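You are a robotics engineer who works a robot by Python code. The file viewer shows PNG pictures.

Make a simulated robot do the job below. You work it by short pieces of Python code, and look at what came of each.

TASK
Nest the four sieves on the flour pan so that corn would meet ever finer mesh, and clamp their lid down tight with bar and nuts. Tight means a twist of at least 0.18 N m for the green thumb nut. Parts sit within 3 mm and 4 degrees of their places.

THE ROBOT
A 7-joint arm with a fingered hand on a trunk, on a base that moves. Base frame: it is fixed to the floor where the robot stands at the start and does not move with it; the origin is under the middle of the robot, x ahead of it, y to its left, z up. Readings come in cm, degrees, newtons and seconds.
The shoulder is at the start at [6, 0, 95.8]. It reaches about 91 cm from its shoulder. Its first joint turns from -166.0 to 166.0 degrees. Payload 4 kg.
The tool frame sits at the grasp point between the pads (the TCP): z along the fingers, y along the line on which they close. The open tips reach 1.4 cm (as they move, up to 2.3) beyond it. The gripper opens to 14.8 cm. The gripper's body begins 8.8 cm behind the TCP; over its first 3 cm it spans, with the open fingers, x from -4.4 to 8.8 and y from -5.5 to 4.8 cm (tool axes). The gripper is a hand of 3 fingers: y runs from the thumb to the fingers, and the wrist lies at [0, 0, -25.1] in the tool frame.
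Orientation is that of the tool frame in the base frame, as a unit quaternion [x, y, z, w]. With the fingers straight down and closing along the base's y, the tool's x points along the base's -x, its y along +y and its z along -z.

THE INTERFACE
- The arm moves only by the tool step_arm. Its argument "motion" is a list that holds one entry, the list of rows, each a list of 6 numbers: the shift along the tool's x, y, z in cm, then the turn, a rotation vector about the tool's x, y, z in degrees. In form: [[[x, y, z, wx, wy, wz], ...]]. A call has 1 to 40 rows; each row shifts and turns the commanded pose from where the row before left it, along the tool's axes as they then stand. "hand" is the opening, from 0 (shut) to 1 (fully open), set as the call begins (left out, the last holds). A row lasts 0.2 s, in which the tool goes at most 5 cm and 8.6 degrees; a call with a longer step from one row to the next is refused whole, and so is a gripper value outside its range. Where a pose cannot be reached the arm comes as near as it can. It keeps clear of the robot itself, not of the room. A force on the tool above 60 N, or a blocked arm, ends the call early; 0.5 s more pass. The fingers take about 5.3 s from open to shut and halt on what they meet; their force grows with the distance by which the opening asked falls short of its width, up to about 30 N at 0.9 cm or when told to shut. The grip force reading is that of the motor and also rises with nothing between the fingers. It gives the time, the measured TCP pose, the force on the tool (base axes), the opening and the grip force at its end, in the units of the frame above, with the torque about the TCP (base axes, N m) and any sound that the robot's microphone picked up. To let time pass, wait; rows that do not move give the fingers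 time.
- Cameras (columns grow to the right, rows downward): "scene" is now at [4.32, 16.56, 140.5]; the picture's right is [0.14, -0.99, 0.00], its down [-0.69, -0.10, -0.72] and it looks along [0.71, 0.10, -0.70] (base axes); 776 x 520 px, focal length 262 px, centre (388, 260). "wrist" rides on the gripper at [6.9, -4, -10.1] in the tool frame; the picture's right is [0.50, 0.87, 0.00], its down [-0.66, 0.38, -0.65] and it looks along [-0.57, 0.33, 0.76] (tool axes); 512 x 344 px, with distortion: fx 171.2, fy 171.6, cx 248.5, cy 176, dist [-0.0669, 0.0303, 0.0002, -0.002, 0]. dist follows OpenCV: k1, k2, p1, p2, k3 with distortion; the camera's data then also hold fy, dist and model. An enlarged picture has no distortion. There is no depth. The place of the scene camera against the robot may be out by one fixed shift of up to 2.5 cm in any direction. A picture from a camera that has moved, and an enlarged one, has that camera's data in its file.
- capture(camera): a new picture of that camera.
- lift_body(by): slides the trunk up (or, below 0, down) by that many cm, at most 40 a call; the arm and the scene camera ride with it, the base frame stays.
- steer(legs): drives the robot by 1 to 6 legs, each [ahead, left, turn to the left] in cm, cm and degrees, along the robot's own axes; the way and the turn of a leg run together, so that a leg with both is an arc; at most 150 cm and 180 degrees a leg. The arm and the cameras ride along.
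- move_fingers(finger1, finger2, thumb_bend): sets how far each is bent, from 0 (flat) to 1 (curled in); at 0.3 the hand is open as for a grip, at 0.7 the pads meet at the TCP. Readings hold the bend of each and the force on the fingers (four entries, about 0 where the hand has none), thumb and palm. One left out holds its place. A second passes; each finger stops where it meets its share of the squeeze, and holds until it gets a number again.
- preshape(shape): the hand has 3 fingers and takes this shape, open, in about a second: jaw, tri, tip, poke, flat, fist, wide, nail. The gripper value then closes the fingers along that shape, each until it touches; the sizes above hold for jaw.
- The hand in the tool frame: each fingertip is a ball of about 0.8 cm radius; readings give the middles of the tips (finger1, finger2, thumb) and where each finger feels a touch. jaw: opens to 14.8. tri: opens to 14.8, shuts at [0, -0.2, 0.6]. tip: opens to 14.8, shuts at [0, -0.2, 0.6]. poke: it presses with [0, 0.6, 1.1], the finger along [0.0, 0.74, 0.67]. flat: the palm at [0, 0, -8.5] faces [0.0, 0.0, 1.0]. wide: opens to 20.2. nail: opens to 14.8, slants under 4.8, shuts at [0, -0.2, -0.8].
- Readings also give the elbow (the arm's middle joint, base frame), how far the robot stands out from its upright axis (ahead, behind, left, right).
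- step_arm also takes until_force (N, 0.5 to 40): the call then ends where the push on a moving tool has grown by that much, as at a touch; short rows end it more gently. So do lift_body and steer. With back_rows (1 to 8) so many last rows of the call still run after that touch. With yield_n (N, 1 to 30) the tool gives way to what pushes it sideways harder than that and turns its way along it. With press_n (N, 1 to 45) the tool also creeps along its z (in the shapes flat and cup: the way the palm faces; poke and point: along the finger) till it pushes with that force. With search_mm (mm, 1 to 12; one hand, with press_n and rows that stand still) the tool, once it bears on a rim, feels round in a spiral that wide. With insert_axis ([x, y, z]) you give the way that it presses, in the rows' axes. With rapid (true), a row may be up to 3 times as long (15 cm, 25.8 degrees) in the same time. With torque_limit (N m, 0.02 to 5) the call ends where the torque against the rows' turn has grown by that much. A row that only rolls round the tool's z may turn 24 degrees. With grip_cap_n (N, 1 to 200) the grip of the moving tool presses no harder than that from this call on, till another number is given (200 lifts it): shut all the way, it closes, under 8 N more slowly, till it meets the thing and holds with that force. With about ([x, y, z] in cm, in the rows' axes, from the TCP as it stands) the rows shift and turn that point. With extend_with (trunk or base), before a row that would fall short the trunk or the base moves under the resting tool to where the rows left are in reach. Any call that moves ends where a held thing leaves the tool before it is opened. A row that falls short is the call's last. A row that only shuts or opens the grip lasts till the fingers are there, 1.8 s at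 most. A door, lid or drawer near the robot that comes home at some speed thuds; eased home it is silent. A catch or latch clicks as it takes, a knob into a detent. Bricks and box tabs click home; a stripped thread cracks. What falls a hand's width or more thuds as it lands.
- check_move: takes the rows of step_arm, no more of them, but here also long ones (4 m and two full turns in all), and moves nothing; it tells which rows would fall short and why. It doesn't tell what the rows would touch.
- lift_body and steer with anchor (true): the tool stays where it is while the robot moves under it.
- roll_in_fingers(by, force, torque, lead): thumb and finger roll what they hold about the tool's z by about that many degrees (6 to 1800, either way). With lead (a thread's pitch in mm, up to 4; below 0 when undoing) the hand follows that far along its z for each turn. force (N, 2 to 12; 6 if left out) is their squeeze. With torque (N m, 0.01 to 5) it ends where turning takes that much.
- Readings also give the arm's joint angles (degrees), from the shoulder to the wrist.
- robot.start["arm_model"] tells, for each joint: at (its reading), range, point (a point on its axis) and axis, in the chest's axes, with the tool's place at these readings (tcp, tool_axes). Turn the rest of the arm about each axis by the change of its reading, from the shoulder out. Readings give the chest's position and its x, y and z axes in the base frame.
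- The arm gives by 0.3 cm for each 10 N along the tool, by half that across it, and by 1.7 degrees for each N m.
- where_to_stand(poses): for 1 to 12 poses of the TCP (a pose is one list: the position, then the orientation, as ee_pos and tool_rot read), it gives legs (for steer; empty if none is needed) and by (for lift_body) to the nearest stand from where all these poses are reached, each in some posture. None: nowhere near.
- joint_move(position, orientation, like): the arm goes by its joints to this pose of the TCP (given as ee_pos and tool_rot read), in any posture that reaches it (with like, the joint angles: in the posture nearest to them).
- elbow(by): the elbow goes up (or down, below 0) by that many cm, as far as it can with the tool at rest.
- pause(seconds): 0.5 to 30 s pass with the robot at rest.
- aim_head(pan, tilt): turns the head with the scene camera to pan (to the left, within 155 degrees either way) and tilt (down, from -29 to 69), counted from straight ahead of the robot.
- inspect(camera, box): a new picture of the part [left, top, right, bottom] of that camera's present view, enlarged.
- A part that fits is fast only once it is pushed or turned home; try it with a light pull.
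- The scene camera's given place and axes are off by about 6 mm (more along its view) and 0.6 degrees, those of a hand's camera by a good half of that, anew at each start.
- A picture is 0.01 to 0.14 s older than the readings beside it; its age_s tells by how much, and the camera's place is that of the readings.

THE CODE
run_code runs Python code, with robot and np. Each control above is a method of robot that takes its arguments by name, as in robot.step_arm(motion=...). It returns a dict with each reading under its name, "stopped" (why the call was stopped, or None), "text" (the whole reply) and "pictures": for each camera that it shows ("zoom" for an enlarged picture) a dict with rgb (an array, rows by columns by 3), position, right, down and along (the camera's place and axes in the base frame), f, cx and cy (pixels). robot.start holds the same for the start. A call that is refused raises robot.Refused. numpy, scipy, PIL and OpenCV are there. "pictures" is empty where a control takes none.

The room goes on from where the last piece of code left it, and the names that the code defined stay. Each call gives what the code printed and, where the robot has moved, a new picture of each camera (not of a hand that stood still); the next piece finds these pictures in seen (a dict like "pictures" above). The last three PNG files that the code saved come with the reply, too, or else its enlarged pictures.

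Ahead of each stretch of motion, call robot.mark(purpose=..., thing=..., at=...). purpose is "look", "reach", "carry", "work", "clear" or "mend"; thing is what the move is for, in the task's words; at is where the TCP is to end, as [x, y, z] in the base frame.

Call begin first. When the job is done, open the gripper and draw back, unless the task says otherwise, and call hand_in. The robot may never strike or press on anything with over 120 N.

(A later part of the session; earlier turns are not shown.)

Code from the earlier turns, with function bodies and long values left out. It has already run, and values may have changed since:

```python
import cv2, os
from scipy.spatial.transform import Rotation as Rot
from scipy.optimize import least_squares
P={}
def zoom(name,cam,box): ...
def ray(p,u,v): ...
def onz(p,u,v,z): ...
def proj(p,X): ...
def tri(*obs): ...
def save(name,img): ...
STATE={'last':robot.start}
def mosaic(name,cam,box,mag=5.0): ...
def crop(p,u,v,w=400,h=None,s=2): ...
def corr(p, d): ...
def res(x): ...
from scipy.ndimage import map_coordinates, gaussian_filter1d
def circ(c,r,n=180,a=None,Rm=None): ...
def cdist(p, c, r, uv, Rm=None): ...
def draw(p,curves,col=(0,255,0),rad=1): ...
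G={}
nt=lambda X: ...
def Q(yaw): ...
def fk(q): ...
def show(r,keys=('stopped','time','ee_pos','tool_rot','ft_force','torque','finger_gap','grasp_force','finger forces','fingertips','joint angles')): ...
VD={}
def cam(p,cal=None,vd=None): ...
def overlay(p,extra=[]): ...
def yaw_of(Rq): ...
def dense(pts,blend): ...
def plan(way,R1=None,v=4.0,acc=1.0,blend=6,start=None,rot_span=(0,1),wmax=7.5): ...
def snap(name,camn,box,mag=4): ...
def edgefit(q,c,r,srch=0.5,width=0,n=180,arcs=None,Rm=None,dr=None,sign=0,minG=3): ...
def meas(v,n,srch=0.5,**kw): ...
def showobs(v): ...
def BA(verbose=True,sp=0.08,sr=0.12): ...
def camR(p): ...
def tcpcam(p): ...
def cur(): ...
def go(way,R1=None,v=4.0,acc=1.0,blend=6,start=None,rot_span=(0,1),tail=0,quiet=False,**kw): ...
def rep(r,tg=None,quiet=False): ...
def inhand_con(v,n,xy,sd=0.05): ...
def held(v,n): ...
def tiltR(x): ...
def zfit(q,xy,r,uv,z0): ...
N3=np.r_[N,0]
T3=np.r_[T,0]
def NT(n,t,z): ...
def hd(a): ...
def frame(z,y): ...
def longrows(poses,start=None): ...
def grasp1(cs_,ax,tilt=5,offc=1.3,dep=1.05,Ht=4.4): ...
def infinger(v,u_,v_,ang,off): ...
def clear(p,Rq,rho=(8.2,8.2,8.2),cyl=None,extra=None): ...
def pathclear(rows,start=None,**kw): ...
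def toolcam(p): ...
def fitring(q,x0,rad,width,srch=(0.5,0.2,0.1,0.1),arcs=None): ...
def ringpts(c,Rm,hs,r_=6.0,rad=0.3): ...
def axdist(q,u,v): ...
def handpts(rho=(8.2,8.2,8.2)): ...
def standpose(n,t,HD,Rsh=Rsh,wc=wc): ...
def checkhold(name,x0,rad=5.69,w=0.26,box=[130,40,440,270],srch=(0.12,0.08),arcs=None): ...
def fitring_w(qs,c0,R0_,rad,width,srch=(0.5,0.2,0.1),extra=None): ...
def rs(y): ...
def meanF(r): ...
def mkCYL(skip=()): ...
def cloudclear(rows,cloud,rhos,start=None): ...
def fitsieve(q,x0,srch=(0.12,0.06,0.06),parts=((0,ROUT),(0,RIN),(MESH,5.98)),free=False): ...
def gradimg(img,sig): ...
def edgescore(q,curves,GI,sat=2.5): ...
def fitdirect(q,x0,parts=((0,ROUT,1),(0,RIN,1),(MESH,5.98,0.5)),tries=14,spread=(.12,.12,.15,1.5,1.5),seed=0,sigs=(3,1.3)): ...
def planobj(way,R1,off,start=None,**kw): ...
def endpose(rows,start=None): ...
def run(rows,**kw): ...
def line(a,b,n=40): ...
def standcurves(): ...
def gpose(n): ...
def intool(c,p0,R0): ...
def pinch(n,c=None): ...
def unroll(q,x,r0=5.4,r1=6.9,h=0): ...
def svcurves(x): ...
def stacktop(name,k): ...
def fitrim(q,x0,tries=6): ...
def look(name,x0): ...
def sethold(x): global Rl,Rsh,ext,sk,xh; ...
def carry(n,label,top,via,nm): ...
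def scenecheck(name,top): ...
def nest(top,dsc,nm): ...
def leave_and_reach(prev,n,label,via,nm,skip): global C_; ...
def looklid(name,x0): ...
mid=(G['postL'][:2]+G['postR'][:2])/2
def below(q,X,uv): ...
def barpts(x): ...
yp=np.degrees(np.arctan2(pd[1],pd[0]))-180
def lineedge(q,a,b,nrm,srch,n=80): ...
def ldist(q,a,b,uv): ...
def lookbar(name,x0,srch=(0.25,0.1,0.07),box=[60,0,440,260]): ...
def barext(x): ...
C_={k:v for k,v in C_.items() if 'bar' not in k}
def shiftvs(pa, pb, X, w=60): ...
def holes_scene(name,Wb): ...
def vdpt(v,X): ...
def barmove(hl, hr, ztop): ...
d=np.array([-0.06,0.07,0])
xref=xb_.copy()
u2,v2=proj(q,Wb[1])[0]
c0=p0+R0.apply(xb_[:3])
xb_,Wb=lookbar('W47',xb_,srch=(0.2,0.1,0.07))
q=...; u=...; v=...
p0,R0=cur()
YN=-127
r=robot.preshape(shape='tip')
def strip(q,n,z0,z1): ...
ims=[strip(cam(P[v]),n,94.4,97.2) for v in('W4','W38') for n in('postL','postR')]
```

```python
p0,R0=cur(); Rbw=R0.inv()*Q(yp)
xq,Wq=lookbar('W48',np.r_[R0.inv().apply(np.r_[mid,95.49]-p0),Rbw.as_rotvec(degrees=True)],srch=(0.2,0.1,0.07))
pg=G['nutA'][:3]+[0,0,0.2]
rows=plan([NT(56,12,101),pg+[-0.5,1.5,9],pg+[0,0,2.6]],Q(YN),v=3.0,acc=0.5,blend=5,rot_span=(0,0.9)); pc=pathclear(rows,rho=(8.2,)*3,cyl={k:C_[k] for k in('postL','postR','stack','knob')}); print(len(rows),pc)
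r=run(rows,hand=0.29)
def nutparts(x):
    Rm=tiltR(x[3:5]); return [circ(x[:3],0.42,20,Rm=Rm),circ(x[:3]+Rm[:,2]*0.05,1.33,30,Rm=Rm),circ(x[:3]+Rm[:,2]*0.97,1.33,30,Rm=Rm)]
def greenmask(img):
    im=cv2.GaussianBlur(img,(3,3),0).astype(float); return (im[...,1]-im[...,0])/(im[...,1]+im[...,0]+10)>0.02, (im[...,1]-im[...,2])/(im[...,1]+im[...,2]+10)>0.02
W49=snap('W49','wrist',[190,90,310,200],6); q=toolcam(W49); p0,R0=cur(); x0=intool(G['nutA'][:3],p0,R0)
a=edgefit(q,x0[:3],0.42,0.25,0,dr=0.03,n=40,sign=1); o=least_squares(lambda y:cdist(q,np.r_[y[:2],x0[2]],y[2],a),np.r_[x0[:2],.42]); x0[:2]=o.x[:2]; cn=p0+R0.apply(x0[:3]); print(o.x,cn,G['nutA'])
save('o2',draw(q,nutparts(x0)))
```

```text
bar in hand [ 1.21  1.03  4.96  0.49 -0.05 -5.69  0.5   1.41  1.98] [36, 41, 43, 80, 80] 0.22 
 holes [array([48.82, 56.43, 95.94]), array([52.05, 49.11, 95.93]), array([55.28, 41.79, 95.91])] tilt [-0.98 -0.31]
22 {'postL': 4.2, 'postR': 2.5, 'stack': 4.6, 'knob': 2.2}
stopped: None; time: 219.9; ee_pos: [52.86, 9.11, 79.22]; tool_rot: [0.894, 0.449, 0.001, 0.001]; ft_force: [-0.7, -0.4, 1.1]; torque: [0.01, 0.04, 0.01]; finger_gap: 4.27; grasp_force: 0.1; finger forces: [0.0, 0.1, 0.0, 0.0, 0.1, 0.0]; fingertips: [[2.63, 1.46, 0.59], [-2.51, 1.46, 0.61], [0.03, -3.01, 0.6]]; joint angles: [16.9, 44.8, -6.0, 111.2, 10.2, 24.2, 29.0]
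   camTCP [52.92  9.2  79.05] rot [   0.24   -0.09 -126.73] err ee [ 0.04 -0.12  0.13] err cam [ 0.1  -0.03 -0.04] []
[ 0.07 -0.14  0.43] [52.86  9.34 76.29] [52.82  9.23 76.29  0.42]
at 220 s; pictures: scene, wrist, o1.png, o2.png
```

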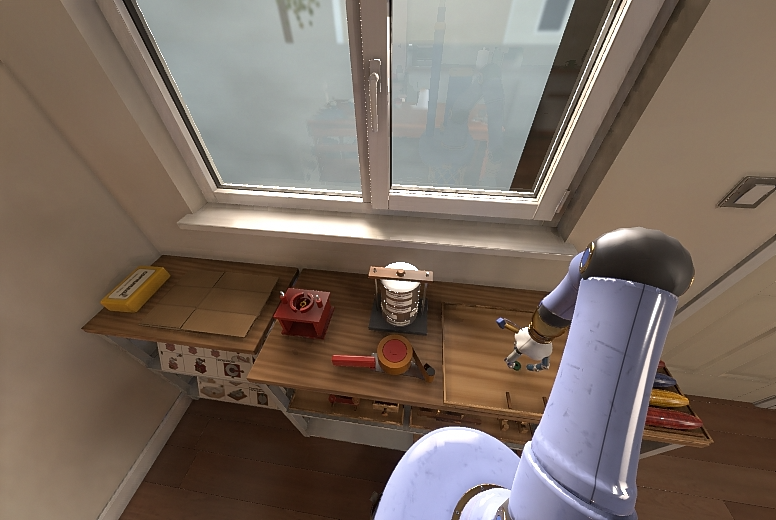

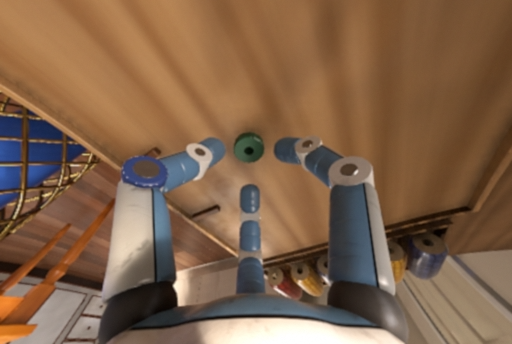

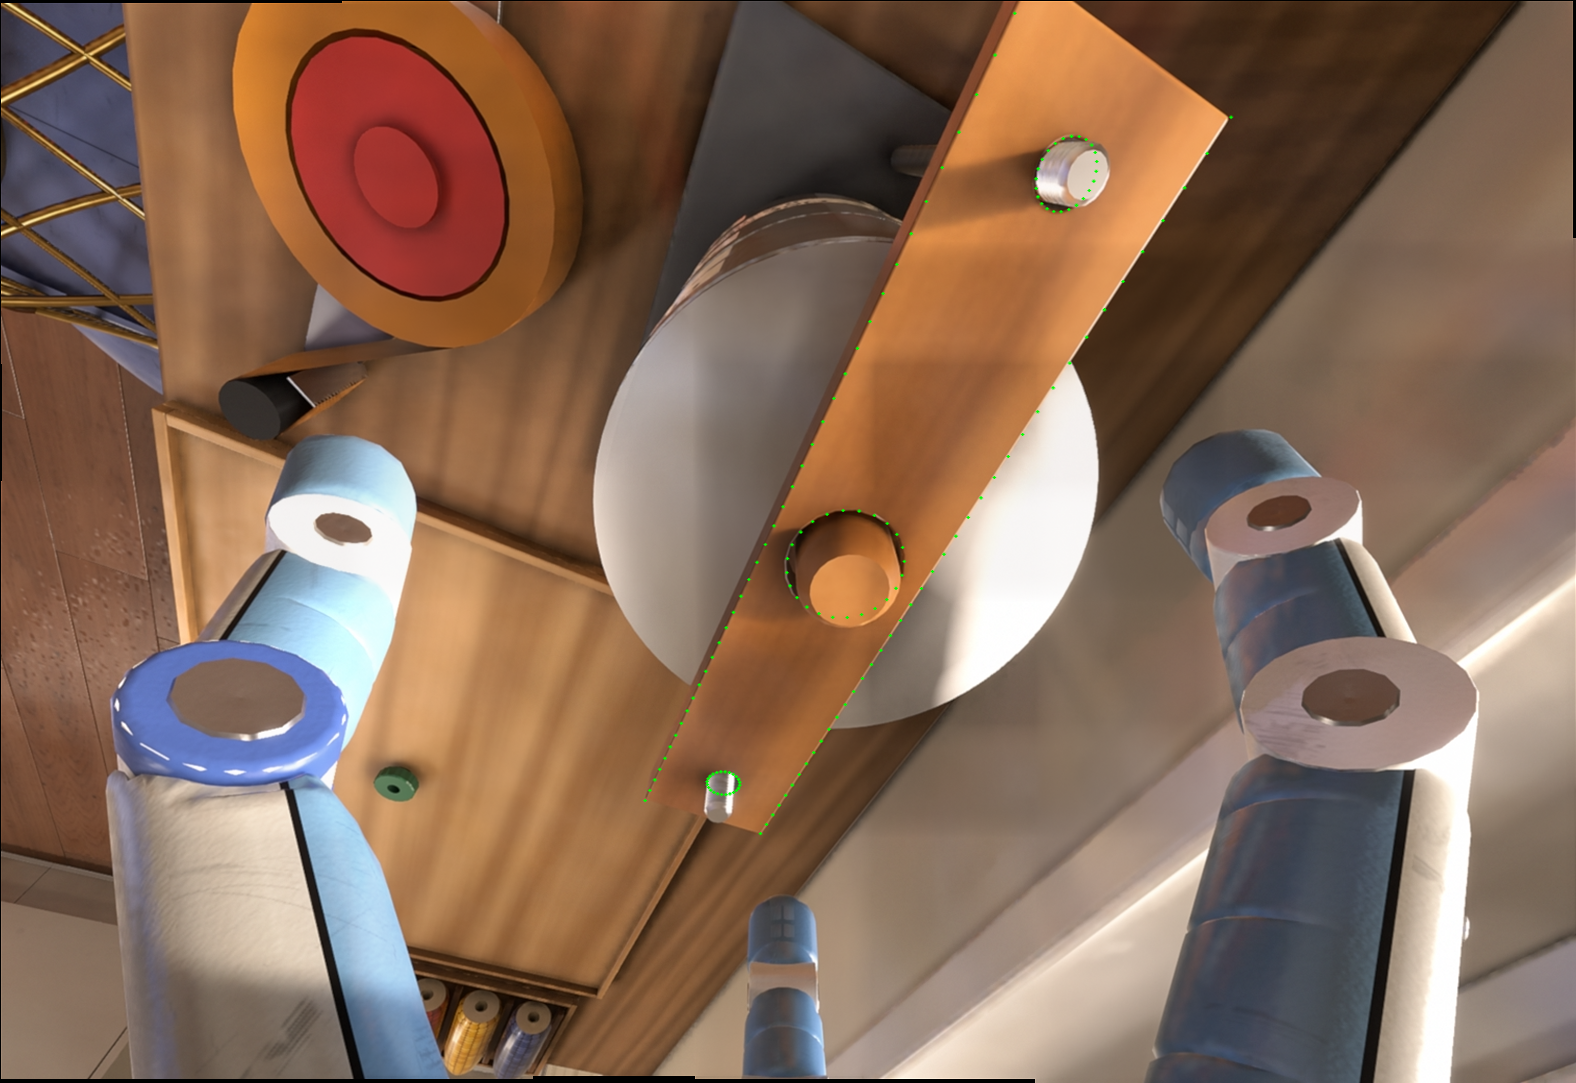

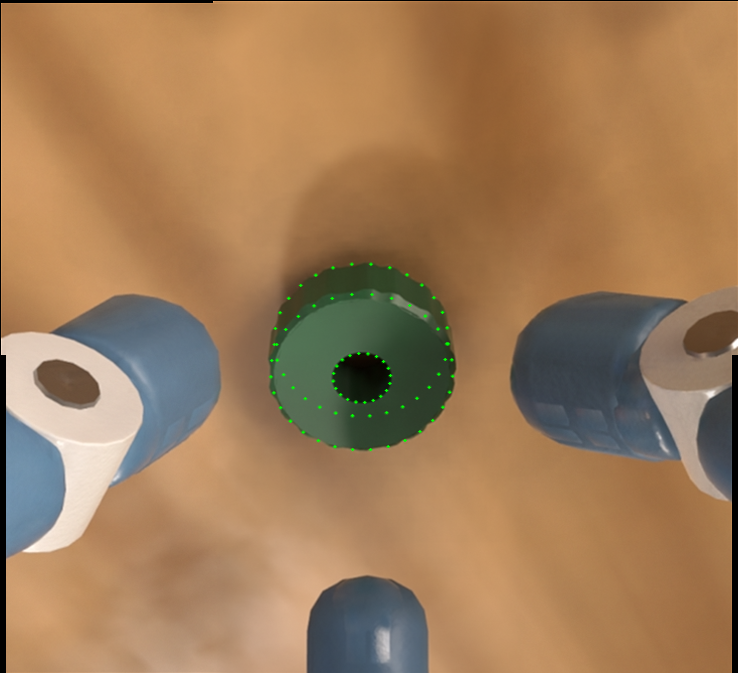

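```python
q=cam(P['W48']); la=edgefit(q,G['lidtop'][:3],6.27,0.35,0,dr=0.05); kc=np.r_[G['lidtop'][:2],97.09]; kb=edgefit(q,kc,0.9,0.3,0,dr=0.03,n=60); pa=edgefit(q,G['postL'][:3],0.28,0.22,0,dr=0.02,n=40)
o=least_squares(lambda y:np.r_[cdist(q,G['postL'][:3]+y[:3],0.28,pa),cdist(q,kc+y[:3]+[0,0,y[3]],0.9,kb),cdist(q,G['lidtop'][:3]+y[:3],6.27,la)*0.5,y/0.3],[0,0,0,0],loss='cauchy'); print(o.x,len(la),len(kb),len(pa),np.median(np.abs(o.fun)))
print('bar holes',[w_-o.x[:3] for w_ in Wq])
q=toolcam(P['W43']); Rm,cs=barpts(np.array([0.13,-1.38,0.13,-2.9,-0.1,-1.42]))
lo=np.array([(660,640),(680,683),(730,701),(775,690),(798,660)],float); print('thickness',least_squares(lambda h:cdist(q,cs[1]+Rm[:,2]*h,1.39,lo,Rm),[1.]).x)
p=snap('S49','scene',[340,225,469,311],6); q=cam(p,vd=VD['S1']); save('o1',crop(q,360,330,440,260,3.5)['rgb'])
```

```text
[ 0.   -0.18  0.01  0.08] 133 56 33 0.28643298411469265
bar holes [array([48.81, 56.61, 95.93]), array([52.04, 49.29, 95.92]), array([55.27, 41.97, 95.9 ])]
thickness [1.12]
at 220 s; pictures: o1.png
```

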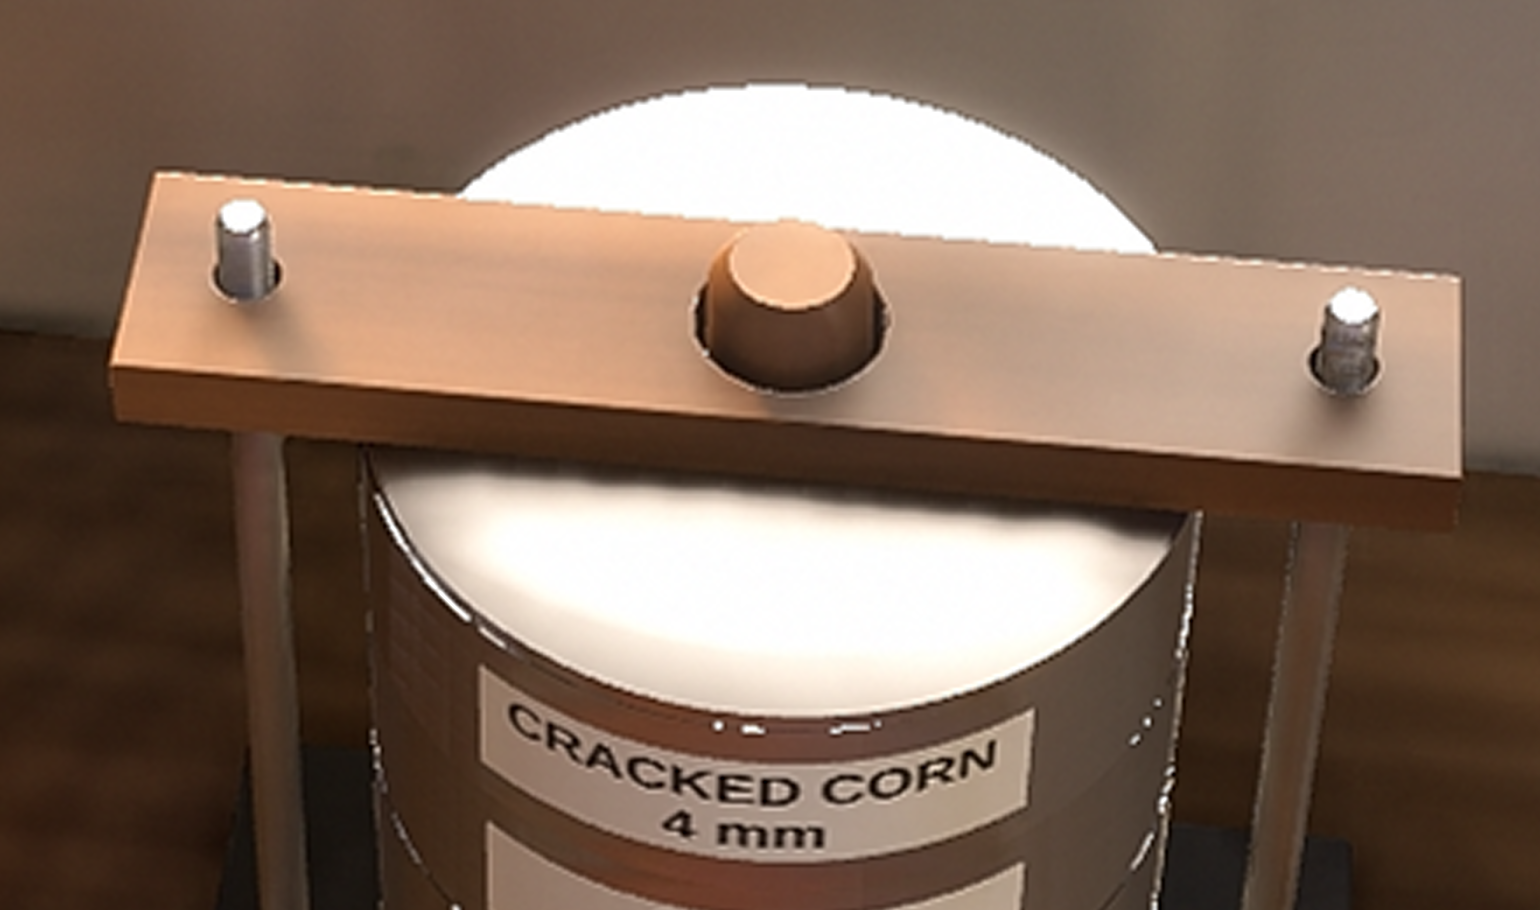

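```python
def looknut(name,x0,srch=(0.25,0.08,0.05),prior=(1,1,0.15,3,3),box=[190,100,310,210]):
    p=snap(name,'wrist',box,6) if name not in P else P[name]; q=toolcam(p); x=np.array(x0,float); x0=x.copy()
    im=cv2.GaussianBlur(q['rgb'],(3,3),0).astype(np.float32); gi=((im[...,1]-np.maximum(im[...,0],im[...,2]))/(im[...,1]+12)*900).clip(0,255).astype(np.uint8); qg=dict(q); qg['rgb']=np.dstack([gi]*3)
    for s_ in srch:
        Rm=tiltR(x[3:]); a=edgefit(q,x[:3],0.425,s_,0,dr=0.02,n=60,sign=1,Rm=Rm,minG=1)
        o=least_squares(lambda y:np.r_[cdist(q,np.r_[y,x[2]],0.425,a,Rm)],x[:2],loss='cauchy'); x[:2]=o.x
        b=edgefit(qg,x[:3]+Rm[:,2]*0.05,1.32,0.1,0,dr=0.02,n=240,sign=-1,Rm=Rm,arcs=[(70,130),(170,230)]); c=edgefit(qg,x[:3]+Rm[:,2]*0.97,1.32,0.12,0,dr=0.02,n=240,sign=-1,Rm=Rm,arcs=[(-62,2)])
        def f(y):
            R_=tiltR(y[3:]); return np.r_[cdist(q,y[:3],0.425,a,R_),0.3*cdist(q,y[:3]+R_[:,2]*.05,1.32,b,R_) if len(b) else [],0.3*cdist(q,y[:3]+R_[:,2]*.97,1.32,c,R_) if len(c) else [],(y-x0)/prior]
        o=least_squares(f,x,loss='cauchy'); x=o.x
    p0,R0=tcpcam(p); Rm=tiltR(x[3:]); print('nut in hand',x,len(a),len(b),len(c),'top',p0+R0.apply(x[:3]),'foot',p0+R0.apply(x[:3]+Rm[:,2]*1.55),'tilt',np.degrees(R0.apply(Rm[:,2])[:2]))
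    save('o1',draw(q,nutparts(x))); return x
xn0=looknut('W49',x0)
r=go([cn+[0,0,0.2]],Q(YN),v=0.8,acc=0.3,until_force=5); assert not r['stopped']
p0,R0=cur(); xn1=looknut('W50',intool(cn,p0,R0))
r=robot.step_arm(motion=[[[0]*6]*2],hand=0.0,grip_cap_n=8); rep(r)
xn=looknut('W51',xn1)
```

```text
nut in hand [ 0.04 -0.12  2.82 -0.71 -1.68] 60 50 25 top [52.85  9.3  76.24] foot [52.85  9.26 74.69] tilt [-0.23 -1.74]
stopped: None; time: 221.6; ee_pos: [52.94, 9.25, 76.66]; tool_rot: [0.895, 0.445, -0.002, 0.001]; ft_force: [0.0, 0.4, -0.1]; torque: [0.03, 0.04, 0.01]; finger_gap: 4.27; grasp_force: 0.1; finger forces: [0.0, 0.0, 0.1, 0.0, 0.1, 0.0]; fingertips: [[2.63, 1.46, 0.59], [-2.51, 1.46, 0.61], [0.03, -3.01, 0.6]]; joint angles: [16.9, 48.6, -5.6, 109.9, 10.7, 22.0, 29.2]
   camTCP [52.94  9.2  76.57] rot [  -0.27   -0.28 -127.08] err ee [ 0.08 -0.09  0.17] err cam [ 0.08 -0.14  0.08] []
nut in hand [ 0.   -0.08  0.26 -0.25 -0.49] 60 57 22 top [52.87  9.25 76.31] foot [52.87  9.23 74.76] tilt [-0.19 -0.84]
stopped: None; time: 222.9; ee_pos: [52.94, 9.25, 76.68]; tool_rot: [0.895, 0.445, -0.002, 0.001]; ft_force: [-0.5, 0.9, 0.1]; torque: [-0.02, -0.01, 0.05]; finger_gap: 2.49; grasp_force: 7.5; finger forces: [6.6, 6.6, 0.0, 0.0, 6.6, 0.0]; fingertips: [[1.65, 0.97, 0.46], [-1.6, 0.9, 0.56], [-0.01, -2.13, 0.49]]; joint angles: [16.9, 48.6, -5.6, 109.9, 10.8, 22.0, 29.2]
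   camTCP [52.93  9.2  76.59] rot [  -0.23   -0.3  -127.08] ['mean force: [-0.01, 0.12, 0.38]', 'touch: [[1.24, 0.74, 0.59], [-1.15, 0.6, 0.56], [0.09, -1.49, 0.5]]']
nut in hand [ 0.09 -0.2   0.2  -1.5  -0.73] 60 51 26 top [52.83  9.39 76.39] foot [52.85  9.34 74.85] tilt [ 0.7  -1.78]
at 223 s; pictures: scene, wrist, o1.png
```

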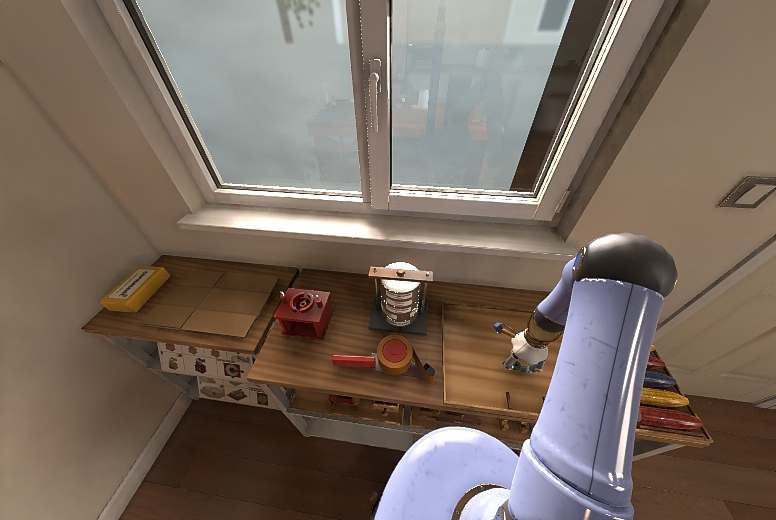

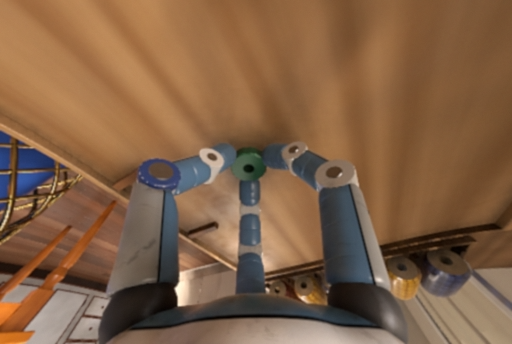

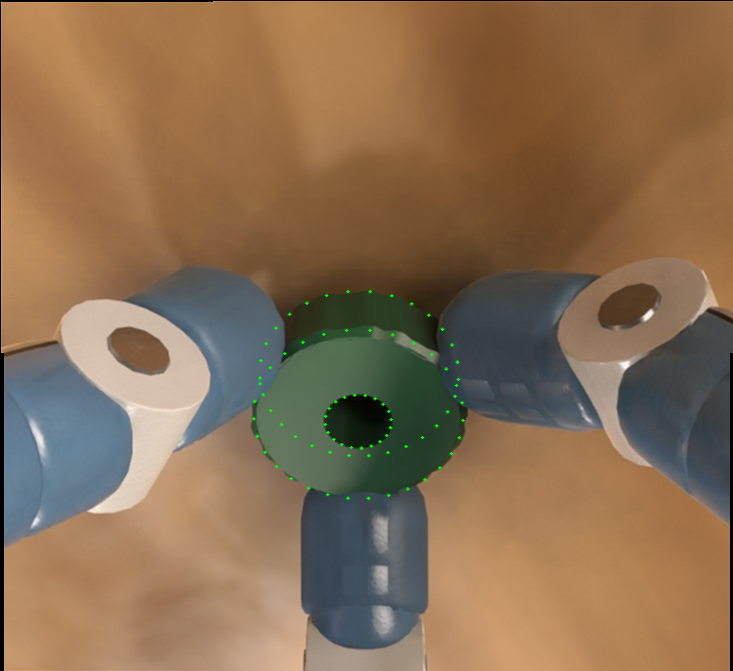

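```python
def nutcarry(post,nm,via):
    global xn
    p0,R0=cur(); tg=G[post][:3]+[0,0,2.1+1.75]-Q(YN).apply([xn[0],xn[1],0])
    robot.mark(purpose='carry',thing='green thumb nut',at=[float(x) for x in tg-[0,0,2.3]])
    rows=plan([p0+[0,0,6]]+via+[tg+[0,0,1.6]-N3*2.5,tg],Q(YN),v=2.5,acc=0.4,blend=5); pc=pathclear(rows,rho=(2,)*3,cyl={k:C_[k] for k in('postL','postR','stack','knob')}); print(len(rows),pc); assert min(pc.values())>1.9
    r=run(rows); assert not r['stopped']
    xn=looknut(nm,np.r_[xn[:3],0,0])
def postrel(nm,post):
    q=cam(P[nm]); a=edgefit(q,G[post][:3],0.28,0.25,0,dr=0.02,n=40)
    o=least_squares(lambda y:cdist(q,np.r_[y,G[post][2]],0.28,a),G[post][:2],loss='cauchy'); print('post by wrist',o.x,'diff',o.x-G[post][:2],len(a))
    p0,R0=tcpcam(P[nm]); save('o1',draw(q,[p0+R0.apply(c) for c in nutparts(xn)]+[circ(np.r_[o.x,G[post][2]],0.28,12)])); return np.r_[o.x,G[post][2]]
def nutscene(nm,post,c=None):
    p0,R0=cur(); c=p0+R0.apply(xn[:3]) if c is None else c; p=snap(nm,'scene',[340,225,469,311],6); q=cam(p,vd=VD['S1'])
    a=edgefit(q,c,0.425,0.25,0,dr=0.02,n=40,sign=1); o=least_squares(lambda y:cdist(q,np.r_[y,c[2]],0.425,a),c[:2],loss='cauchy') if len(a) else None
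    if o is not None: print('nut top by scene',o.x,'diff n,t',nt(o.x-c[:2]),'to post n,t',nt(o.x-G[post][:2]),len(a)); c=np.r_[o.x,c[2]]
    u,v=proj(q,G[post][:3]+[0,0,1])[0]; save('o2',draw(crop(q,u,v,150,130,5),[circ(c,0.425,10),line(G[post][:3]+[0,0,4],G[post][:3]-[0,0,2],7)])); return c
nutcarry('postL','W52',[NT(55,12,101),NT(59,29,103)])
pw=postrel('W52','postL'); cs_=nutscene('S52','postL')
```

```text
31 {'postL': 2.5, 'postR': 8.0, 'stack': 4.9, 'knob': 5.0}
stopped: None; time: 229.6; ee_pos: [48.86, 56.47, 101.16]; tool_rot: [0.896, 0.445, 0.0, -0.001]; ft_force: [0.9, 0.4, 0.6]; torque: [0.03, 0.03, 0.0]; finger_gap: 2.52; grasp_force: 8.2; finger forces: [6.8, 6.5, 0.0, 0.0, 7.3, 0.0]; fingertips: [[1.69, 0.83, 0.5], [-1.6, 0.9, 0.56], [-0.01, -2.13, 0.49]]; joint angles: [-30.1, 53.7, -5.3, 45.8, 4.5, 80.7, 86.2]
   camTCP [ 49.02  56.33 101.1 ] rot [  -0.02    0.09 -127.18] err ee [0.01 0.05 0.19] err cam [ 0.17 -0.09  0.14] ['touch: [[1.23, 0.7, 0.65], [-1.19, 0.49, 0.62], [0.09, -1.45, 0.42]]']
nut in hand [ 0.18 -0.24  0.08 -1.55  0.17] 55 57 24 top [ 48.93  56.62 101.02] foot [48.97 56.6  99.47] tilt [ 1.28 -0.74]
post by wrist [48.76 56.4 ] diff [ 0.02 -0.21] 20
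nut top by scene [48.58 56.48] diff n,t [-0.38  0.01] to post n,t [-0.21 -0.06] 39
at 230 s; pictures: scene, wrist, o1.png, o2.png
```

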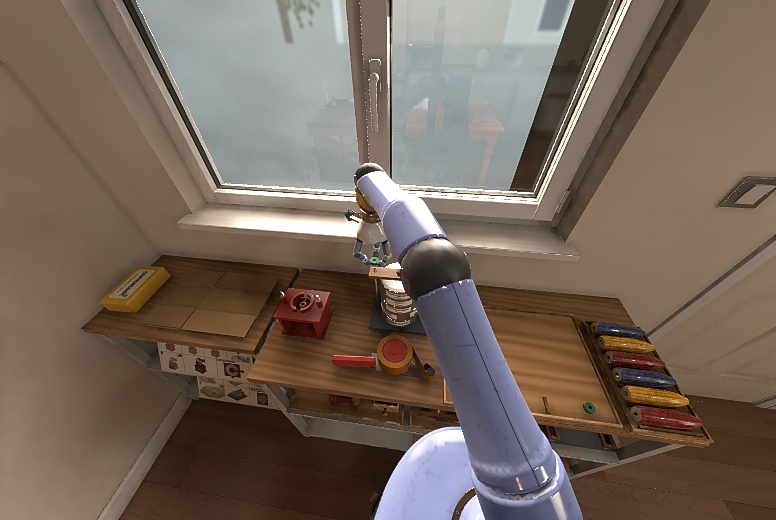

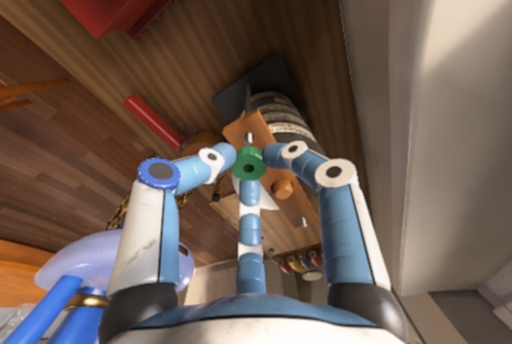

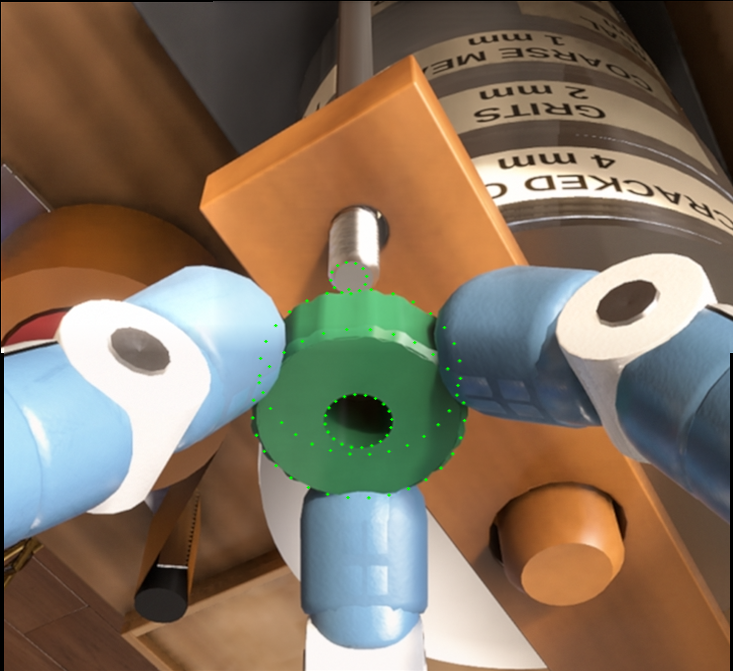

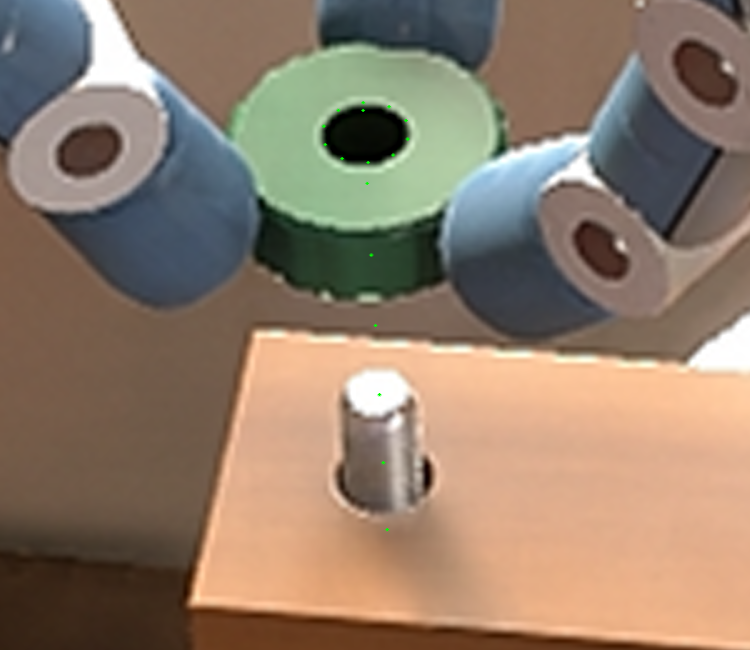

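```python
import inspect as _i
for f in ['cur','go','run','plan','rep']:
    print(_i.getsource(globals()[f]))
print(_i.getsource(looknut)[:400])
print(STATE['last']['text'])
print(xn)
p=snap('S53','scene',[340,225,469,311],6); q=cam(p,vd=VD['S1'])
u,v=proj(q,G['postL'][:3]+[0,0,2])[0]; save('o2',draw(crop(q,u,v,170,150,5),[line(G['postL'][:3]+[0,0,5],G['postL'][:3]-[0,0,2],8)]))
q=cam(P['W52']); save('o1',draw(q,[circ(np.r_[pw[:2],97.12],0.28,12)]))
```

```text
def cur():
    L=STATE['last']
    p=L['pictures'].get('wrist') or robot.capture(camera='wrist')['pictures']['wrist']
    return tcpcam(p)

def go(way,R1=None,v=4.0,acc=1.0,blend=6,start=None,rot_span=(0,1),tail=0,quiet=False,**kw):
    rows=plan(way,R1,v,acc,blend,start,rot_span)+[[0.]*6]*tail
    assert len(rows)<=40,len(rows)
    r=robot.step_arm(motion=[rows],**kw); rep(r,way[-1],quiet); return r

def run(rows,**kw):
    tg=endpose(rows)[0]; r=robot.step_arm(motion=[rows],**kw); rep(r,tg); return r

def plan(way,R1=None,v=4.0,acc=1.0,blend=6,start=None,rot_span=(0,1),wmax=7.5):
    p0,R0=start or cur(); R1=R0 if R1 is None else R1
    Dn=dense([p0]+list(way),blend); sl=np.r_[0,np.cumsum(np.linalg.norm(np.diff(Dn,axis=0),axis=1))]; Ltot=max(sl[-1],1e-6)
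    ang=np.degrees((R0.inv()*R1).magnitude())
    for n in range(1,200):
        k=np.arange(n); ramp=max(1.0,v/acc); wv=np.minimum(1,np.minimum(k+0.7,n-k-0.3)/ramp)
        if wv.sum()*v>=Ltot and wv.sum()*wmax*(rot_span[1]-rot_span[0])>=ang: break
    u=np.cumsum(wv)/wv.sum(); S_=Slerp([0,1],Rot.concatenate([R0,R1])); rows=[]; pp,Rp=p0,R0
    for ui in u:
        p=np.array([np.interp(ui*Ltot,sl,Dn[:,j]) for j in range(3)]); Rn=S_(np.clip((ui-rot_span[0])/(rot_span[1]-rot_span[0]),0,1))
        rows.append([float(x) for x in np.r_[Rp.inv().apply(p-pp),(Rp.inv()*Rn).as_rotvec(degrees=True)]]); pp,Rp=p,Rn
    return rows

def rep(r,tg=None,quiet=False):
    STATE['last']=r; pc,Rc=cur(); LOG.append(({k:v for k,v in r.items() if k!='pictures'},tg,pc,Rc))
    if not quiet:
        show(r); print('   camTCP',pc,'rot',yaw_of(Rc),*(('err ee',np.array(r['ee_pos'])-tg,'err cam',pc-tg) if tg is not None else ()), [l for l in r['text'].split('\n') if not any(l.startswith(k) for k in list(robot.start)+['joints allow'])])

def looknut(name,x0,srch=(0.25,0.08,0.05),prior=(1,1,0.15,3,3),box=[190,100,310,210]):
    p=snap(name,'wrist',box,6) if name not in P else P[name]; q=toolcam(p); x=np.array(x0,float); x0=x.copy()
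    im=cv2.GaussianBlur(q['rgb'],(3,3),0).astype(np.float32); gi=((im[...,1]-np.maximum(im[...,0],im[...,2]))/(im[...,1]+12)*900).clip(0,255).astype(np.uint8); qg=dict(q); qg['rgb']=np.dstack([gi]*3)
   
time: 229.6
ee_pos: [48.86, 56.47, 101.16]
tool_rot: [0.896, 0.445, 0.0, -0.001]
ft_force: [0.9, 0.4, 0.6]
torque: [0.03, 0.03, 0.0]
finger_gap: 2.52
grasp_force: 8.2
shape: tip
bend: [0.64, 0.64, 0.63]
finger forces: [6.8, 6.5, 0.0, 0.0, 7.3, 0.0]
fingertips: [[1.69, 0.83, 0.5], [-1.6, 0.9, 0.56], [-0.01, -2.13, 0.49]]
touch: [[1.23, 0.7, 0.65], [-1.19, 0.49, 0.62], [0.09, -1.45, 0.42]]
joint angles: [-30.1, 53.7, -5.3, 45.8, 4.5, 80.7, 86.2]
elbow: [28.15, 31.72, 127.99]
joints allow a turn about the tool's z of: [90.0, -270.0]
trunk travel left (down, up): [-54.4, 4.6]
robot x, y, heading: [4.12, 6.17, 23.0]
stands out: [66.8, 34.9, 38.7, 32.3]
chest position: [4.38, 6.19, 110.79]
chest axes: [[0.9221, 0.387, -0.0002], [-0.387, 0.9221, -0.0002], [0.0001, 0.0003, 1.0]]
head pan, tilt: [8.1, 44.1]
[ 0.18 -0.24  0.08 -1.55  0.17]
at 230 s; pictures: o2.png, o1.png
```

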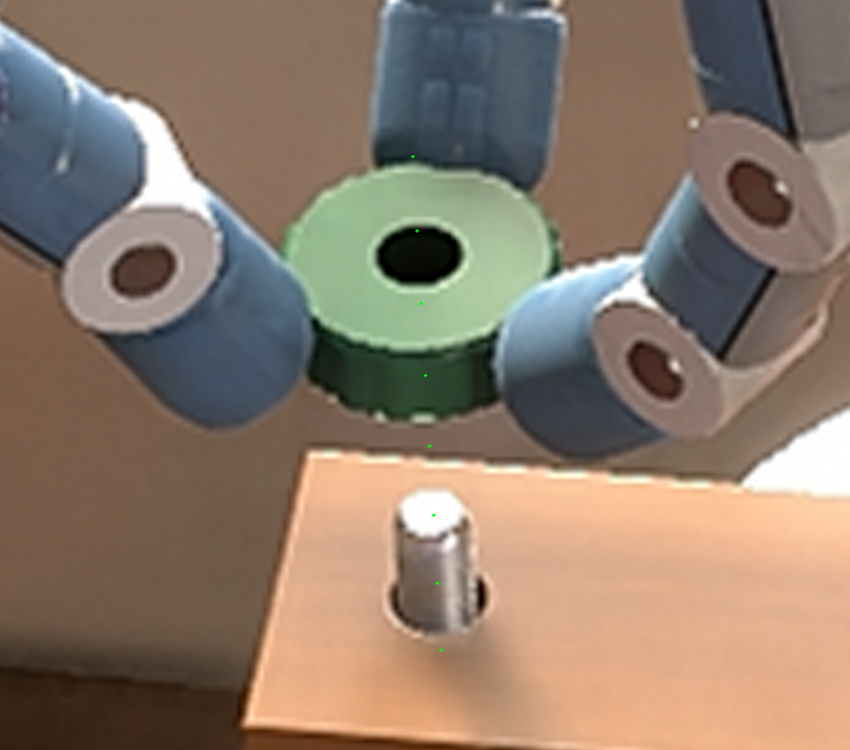

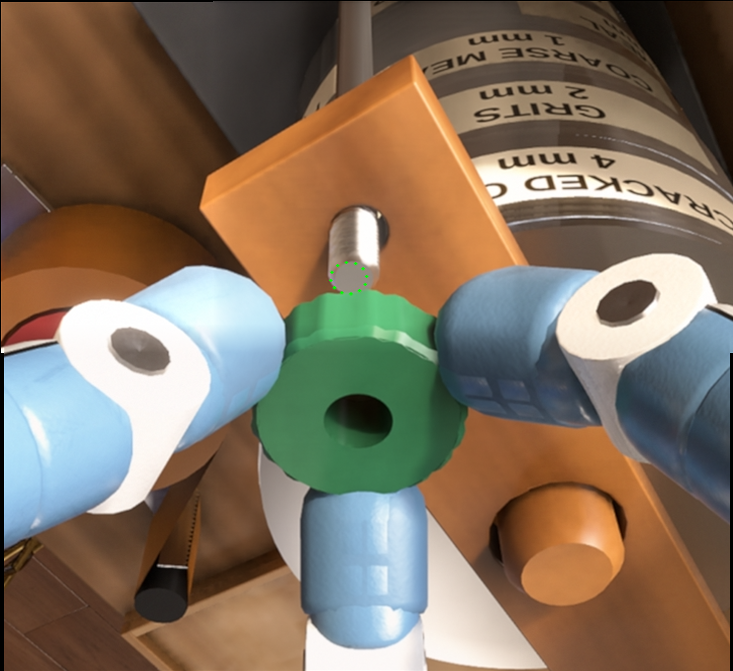

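```python
def nuttri(wn,sn,post,xn):
    pw=postrel(wn,post); qw=dict(cam(P[wn])); d=G[post][:3]-pw
    p0,R0=tcpcam(P[wn]); c=p0+R0.apply(xn[:3]); uw=proj(qw,c)[0]; qw['position']=qw['position']+d
    qs=cam(P[sn],vd=VD['S1'])
    a=edgefit(qs,G[post][:3],0.28,0.15,0,dr=0.03,n=40)
    o=least_squares(lambda y:cdist(qs,np.r_[y,G[post][2]],0.28,a),G[post][:2],loss='cauchy'); print('post scene diff n,t',nt(o.x-G[post][:2]),len(a))
    c=c+d
    a=edgefit(qs,c,0.425,0.25,0,dr=0.02,n=40,sign=1); o=least_squares(lambda y:cdist(qs,np.r_[y,c[2]],0.425,a),c[:2],loss='cauchy'); us=proj(qs,np.r_[o.x,c[2]])[0]
    X,res=tri((qw,*uw),(qs,*us)); print('nut top',X,res,'rel post n,t',nt((X-G[post][:3])[:2]),'in tool',R0.inv().apply(X-d-p0))
    print('rays',ray(qw,*uw)[1],ray(qs,*us)[1])
    return X
X=nuttri('W52','S53','postL',xn)
```

```text
post by wrist [48.76 56.4 ] diff [ 0.02 -0.21] 20
post scene diff n,t [0.03 0.02] 40
nut top [ 48.95  56.88 101.13] [0.03, 0.03] rel post n,t [0.29 0.17] in tool [ 0.24 -0.25 -0.02]
rays [-0.07 -0.61 -0.79] [ 0.59  0.42 -0.69]
at 230 s; pictures: o1.png
```

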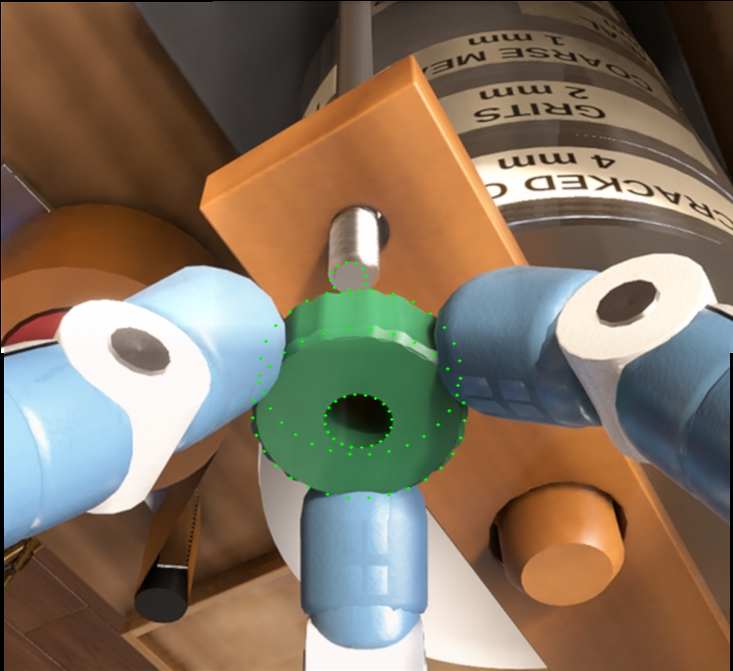

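```python
from scipy import ndimage as ndi
def nuttri(wn,sn,post,xn,usepost=True,d=None):
    qw=dict(cam(P[wn]))
    if d is None:
        pw=postrel(wn,post); d=G[post][:3]-pw
    p0,R0=tcpcam(P[wn]); c=p0+R0.apply(xn[:3]); uw=proj(qw,c)[0]; qw['position']=qw['position']+d
    qs=cam(P[sn],vd=VD['S1']); c=c+d
    u,v=proj(qs,c)[0]; im=qs['rgb'].astype(int); m=im.max(2)<60; yy,xx=np.mgrid[:m.shape[0],:m.shape[1]]; m&=(np.hypot(xx-u,yy-v)<22)
    lb,n=ndi.label(m); k=min(range(1,n+1),key=lambda k:np.hypot(xx[lb==k].mean()-u,yy[lb==k].mean()-v)+(99 if (lb==k).sum()<40 else 0)); us=np.array([xx[lb==k].mean(),yy[lb==k].mean()])
    c=onz(qs,*us,c[2])
    a=edgefit(qs,c,0.425,0.08,0,dr=0.02,n=40,sign=1); o=least_squares(lambda y:cdist(qs,np.r_[y,c[2]],0.425,a),c[:2],loss='cauchy'); us2=proj(qs,np.r_[o.x,c[2]])[0]; print(us,us2,len(a))
    X,res=tri((qw,*uw),(qs,*us2)); print('nut top',X,res,'rel post xy',(X-G[post][:3])[:2],'in tool',R0.inv().apply(X-d-p0))
    save('o2',draw(crop(qs,u,v+15,150,130,5),[circ(X,0.425,10),circ(X,1.3,24),line(G[post][:3]+[0,0,4],G[post][:3]-[0,0,2],7)]))
    return X
X=nuttri('W52','S53','postL',xn)
```

```text
post by wrist [48.76 56.4 ] diff [ 0.02 -0.21] 20
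[206.72 210.05] [206.72 210.07] 40
nut top [ 48.85  56.63 100.72] [0.05, 0.05] rel post xy [0.1  0.02] in tool [-0.02 -0.17  0.38]
at 230 s; pictures: o1.png, o2.png
```

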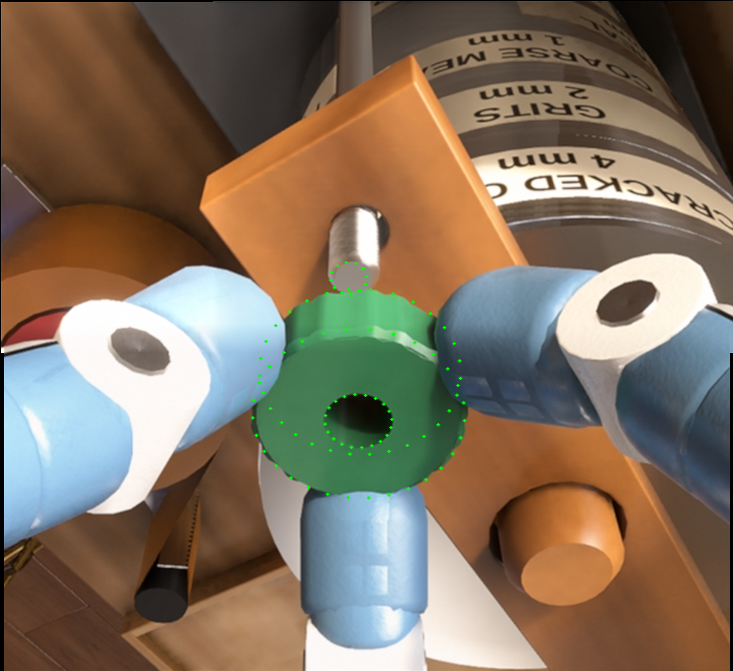

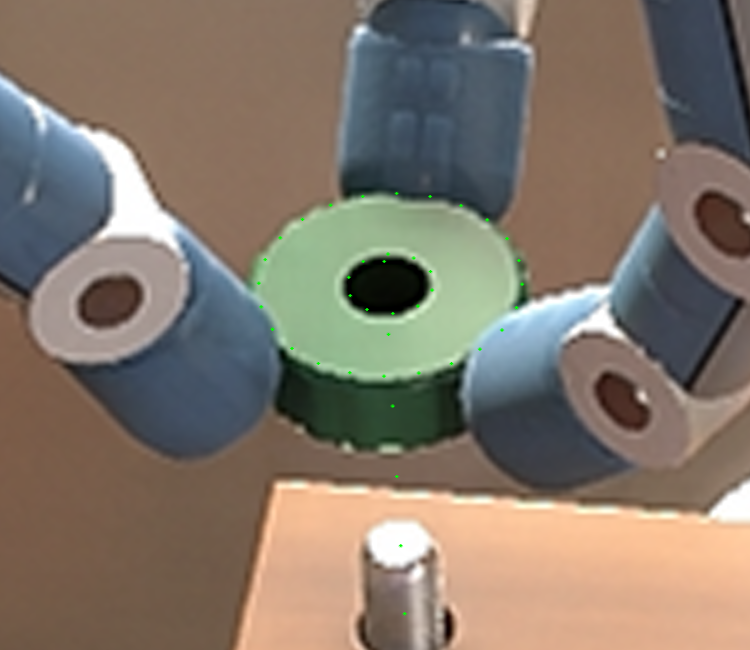

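```python
p0,R0=cur()
robot.mark(purpose='carry',thing='green thumb nut',at=[float(x) for x in p0+[-0.07,-0.02,-2.2]])
def rowsW(ds,R0): return [[float(x) for x in R0.inv().apply(d)]+[0.,0.,0.] for d in ds]
ds=[[-0.03,-0.01,-0.3],[-0.04,-0.01,-0.5],[0,0,-0.5],[0,0,-0.35],[0,0,-0.2]]+[[0,0,-0.08]]*9
r=run(rowsW(ds,R0),until_force=3)
print(r['text'])
xn2=looknut('W54',np.r_[0.02,-0.18,0.3,0,0])
p=snap('S54','scene',[340,225,469,311],6)
X=nuttri('W54','S54','postL',xn2,d=np.array([0,0.1,0]))
```

```text
stopped: None; time: 232.6; ee_pos: [48.87, 56.55, 98.61]; tool_rot: [0.896, 0.445, 0.0, -0.001]; ft_force: [-0.5, -1.1, 0.4]; torque: [0.0, 0.04, 0.01]; finger_gap: 2.53; grasp_force: 7.9; finger forces: [5.9, 7.1, 0.1, 0.0, 7.2, 0.0]; fingertips: [[1.7, 0.96, 0.61], [-1.6, 0.9, 0.56], [0.03, -1.98, 0.5]]; joint angles: [-30.3, 54.4, -5.2, 49.0, 4.5, 76.8, 86.2]
   camTCP [48.9  56.43 98.58] rot [  -0.07    0.03 -127.12] err ee [-0.08  0.24  0.08] err cam [-0.05  0.12  0.05] ['touch: [[1.22, 0.67, 0.67], [-1.14, 0.65, 0.61], [0.09, -1.46, 0.54]]']
time: 232.6
ee_pos: [48.87, 56.55, 98.61]
tool_rot: [0.896, 0.445, 0.0, -0.001]
ft_force: [-0.5, -1.1, 0.4]
torque: [0.0, 0.04, 0.01]
finger_gap: 2.53
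grasp_force: 7.9
shape: tip
bend: [0.64, 0.64, 0.63]
finger forces: [5.9, 7.1, 0.1, 0.0, 7.2, 0.0]
fingertips: [[1.7, 0.96, 0.61], [-1.6, 0.9, 0.56], [0.03, -1.98, 0.5]]
touch: [[1.22, 0.67, 0.67], [-1.14, 0.65, 0.61], [0.09, -1.46, 0.54]]
joint angles: [-30.3, 54.4, -5.2, 49.0, 4.5, 76.8, 86.2]
elbow: [27.9, 31.81, 127.5]
joints allow a turn about the tool's z of: [90.0, -280.0]
trunk travel left (down, up): [-54.4, 4.6]
robot x, y, heading: [4.12, 6.17, 23.0]
stands out: [66.7, 34.9, 38.8, 32.3]
chest position: [4.37, 6.17, 110.79]
chest axes: [[0.9221, 0.387, -0.0001], [-0.387, 0.9221, -0.0001], [0.0, 0.0002, 1.0]]
head pan, tilt: [8.1, 44.1]
nut in hand [ 0.19 -0.21  0.07 -0.57 -1.07] 58 59 24 top [48.84 56.71 98.51] foot [48.84 56.68 96.96] tilt [-0.25 -1.2 ]
[207.43 245.22] [207.37 245.24] 40
nut top [48.79 56.67 98.29] [0.04, 0.04] rel post xy [0.04 0.05] in tool [ 0.05 -0.16  0.29]
at 233 s; pictures: scene, wrist, o1.png, o2.png
```

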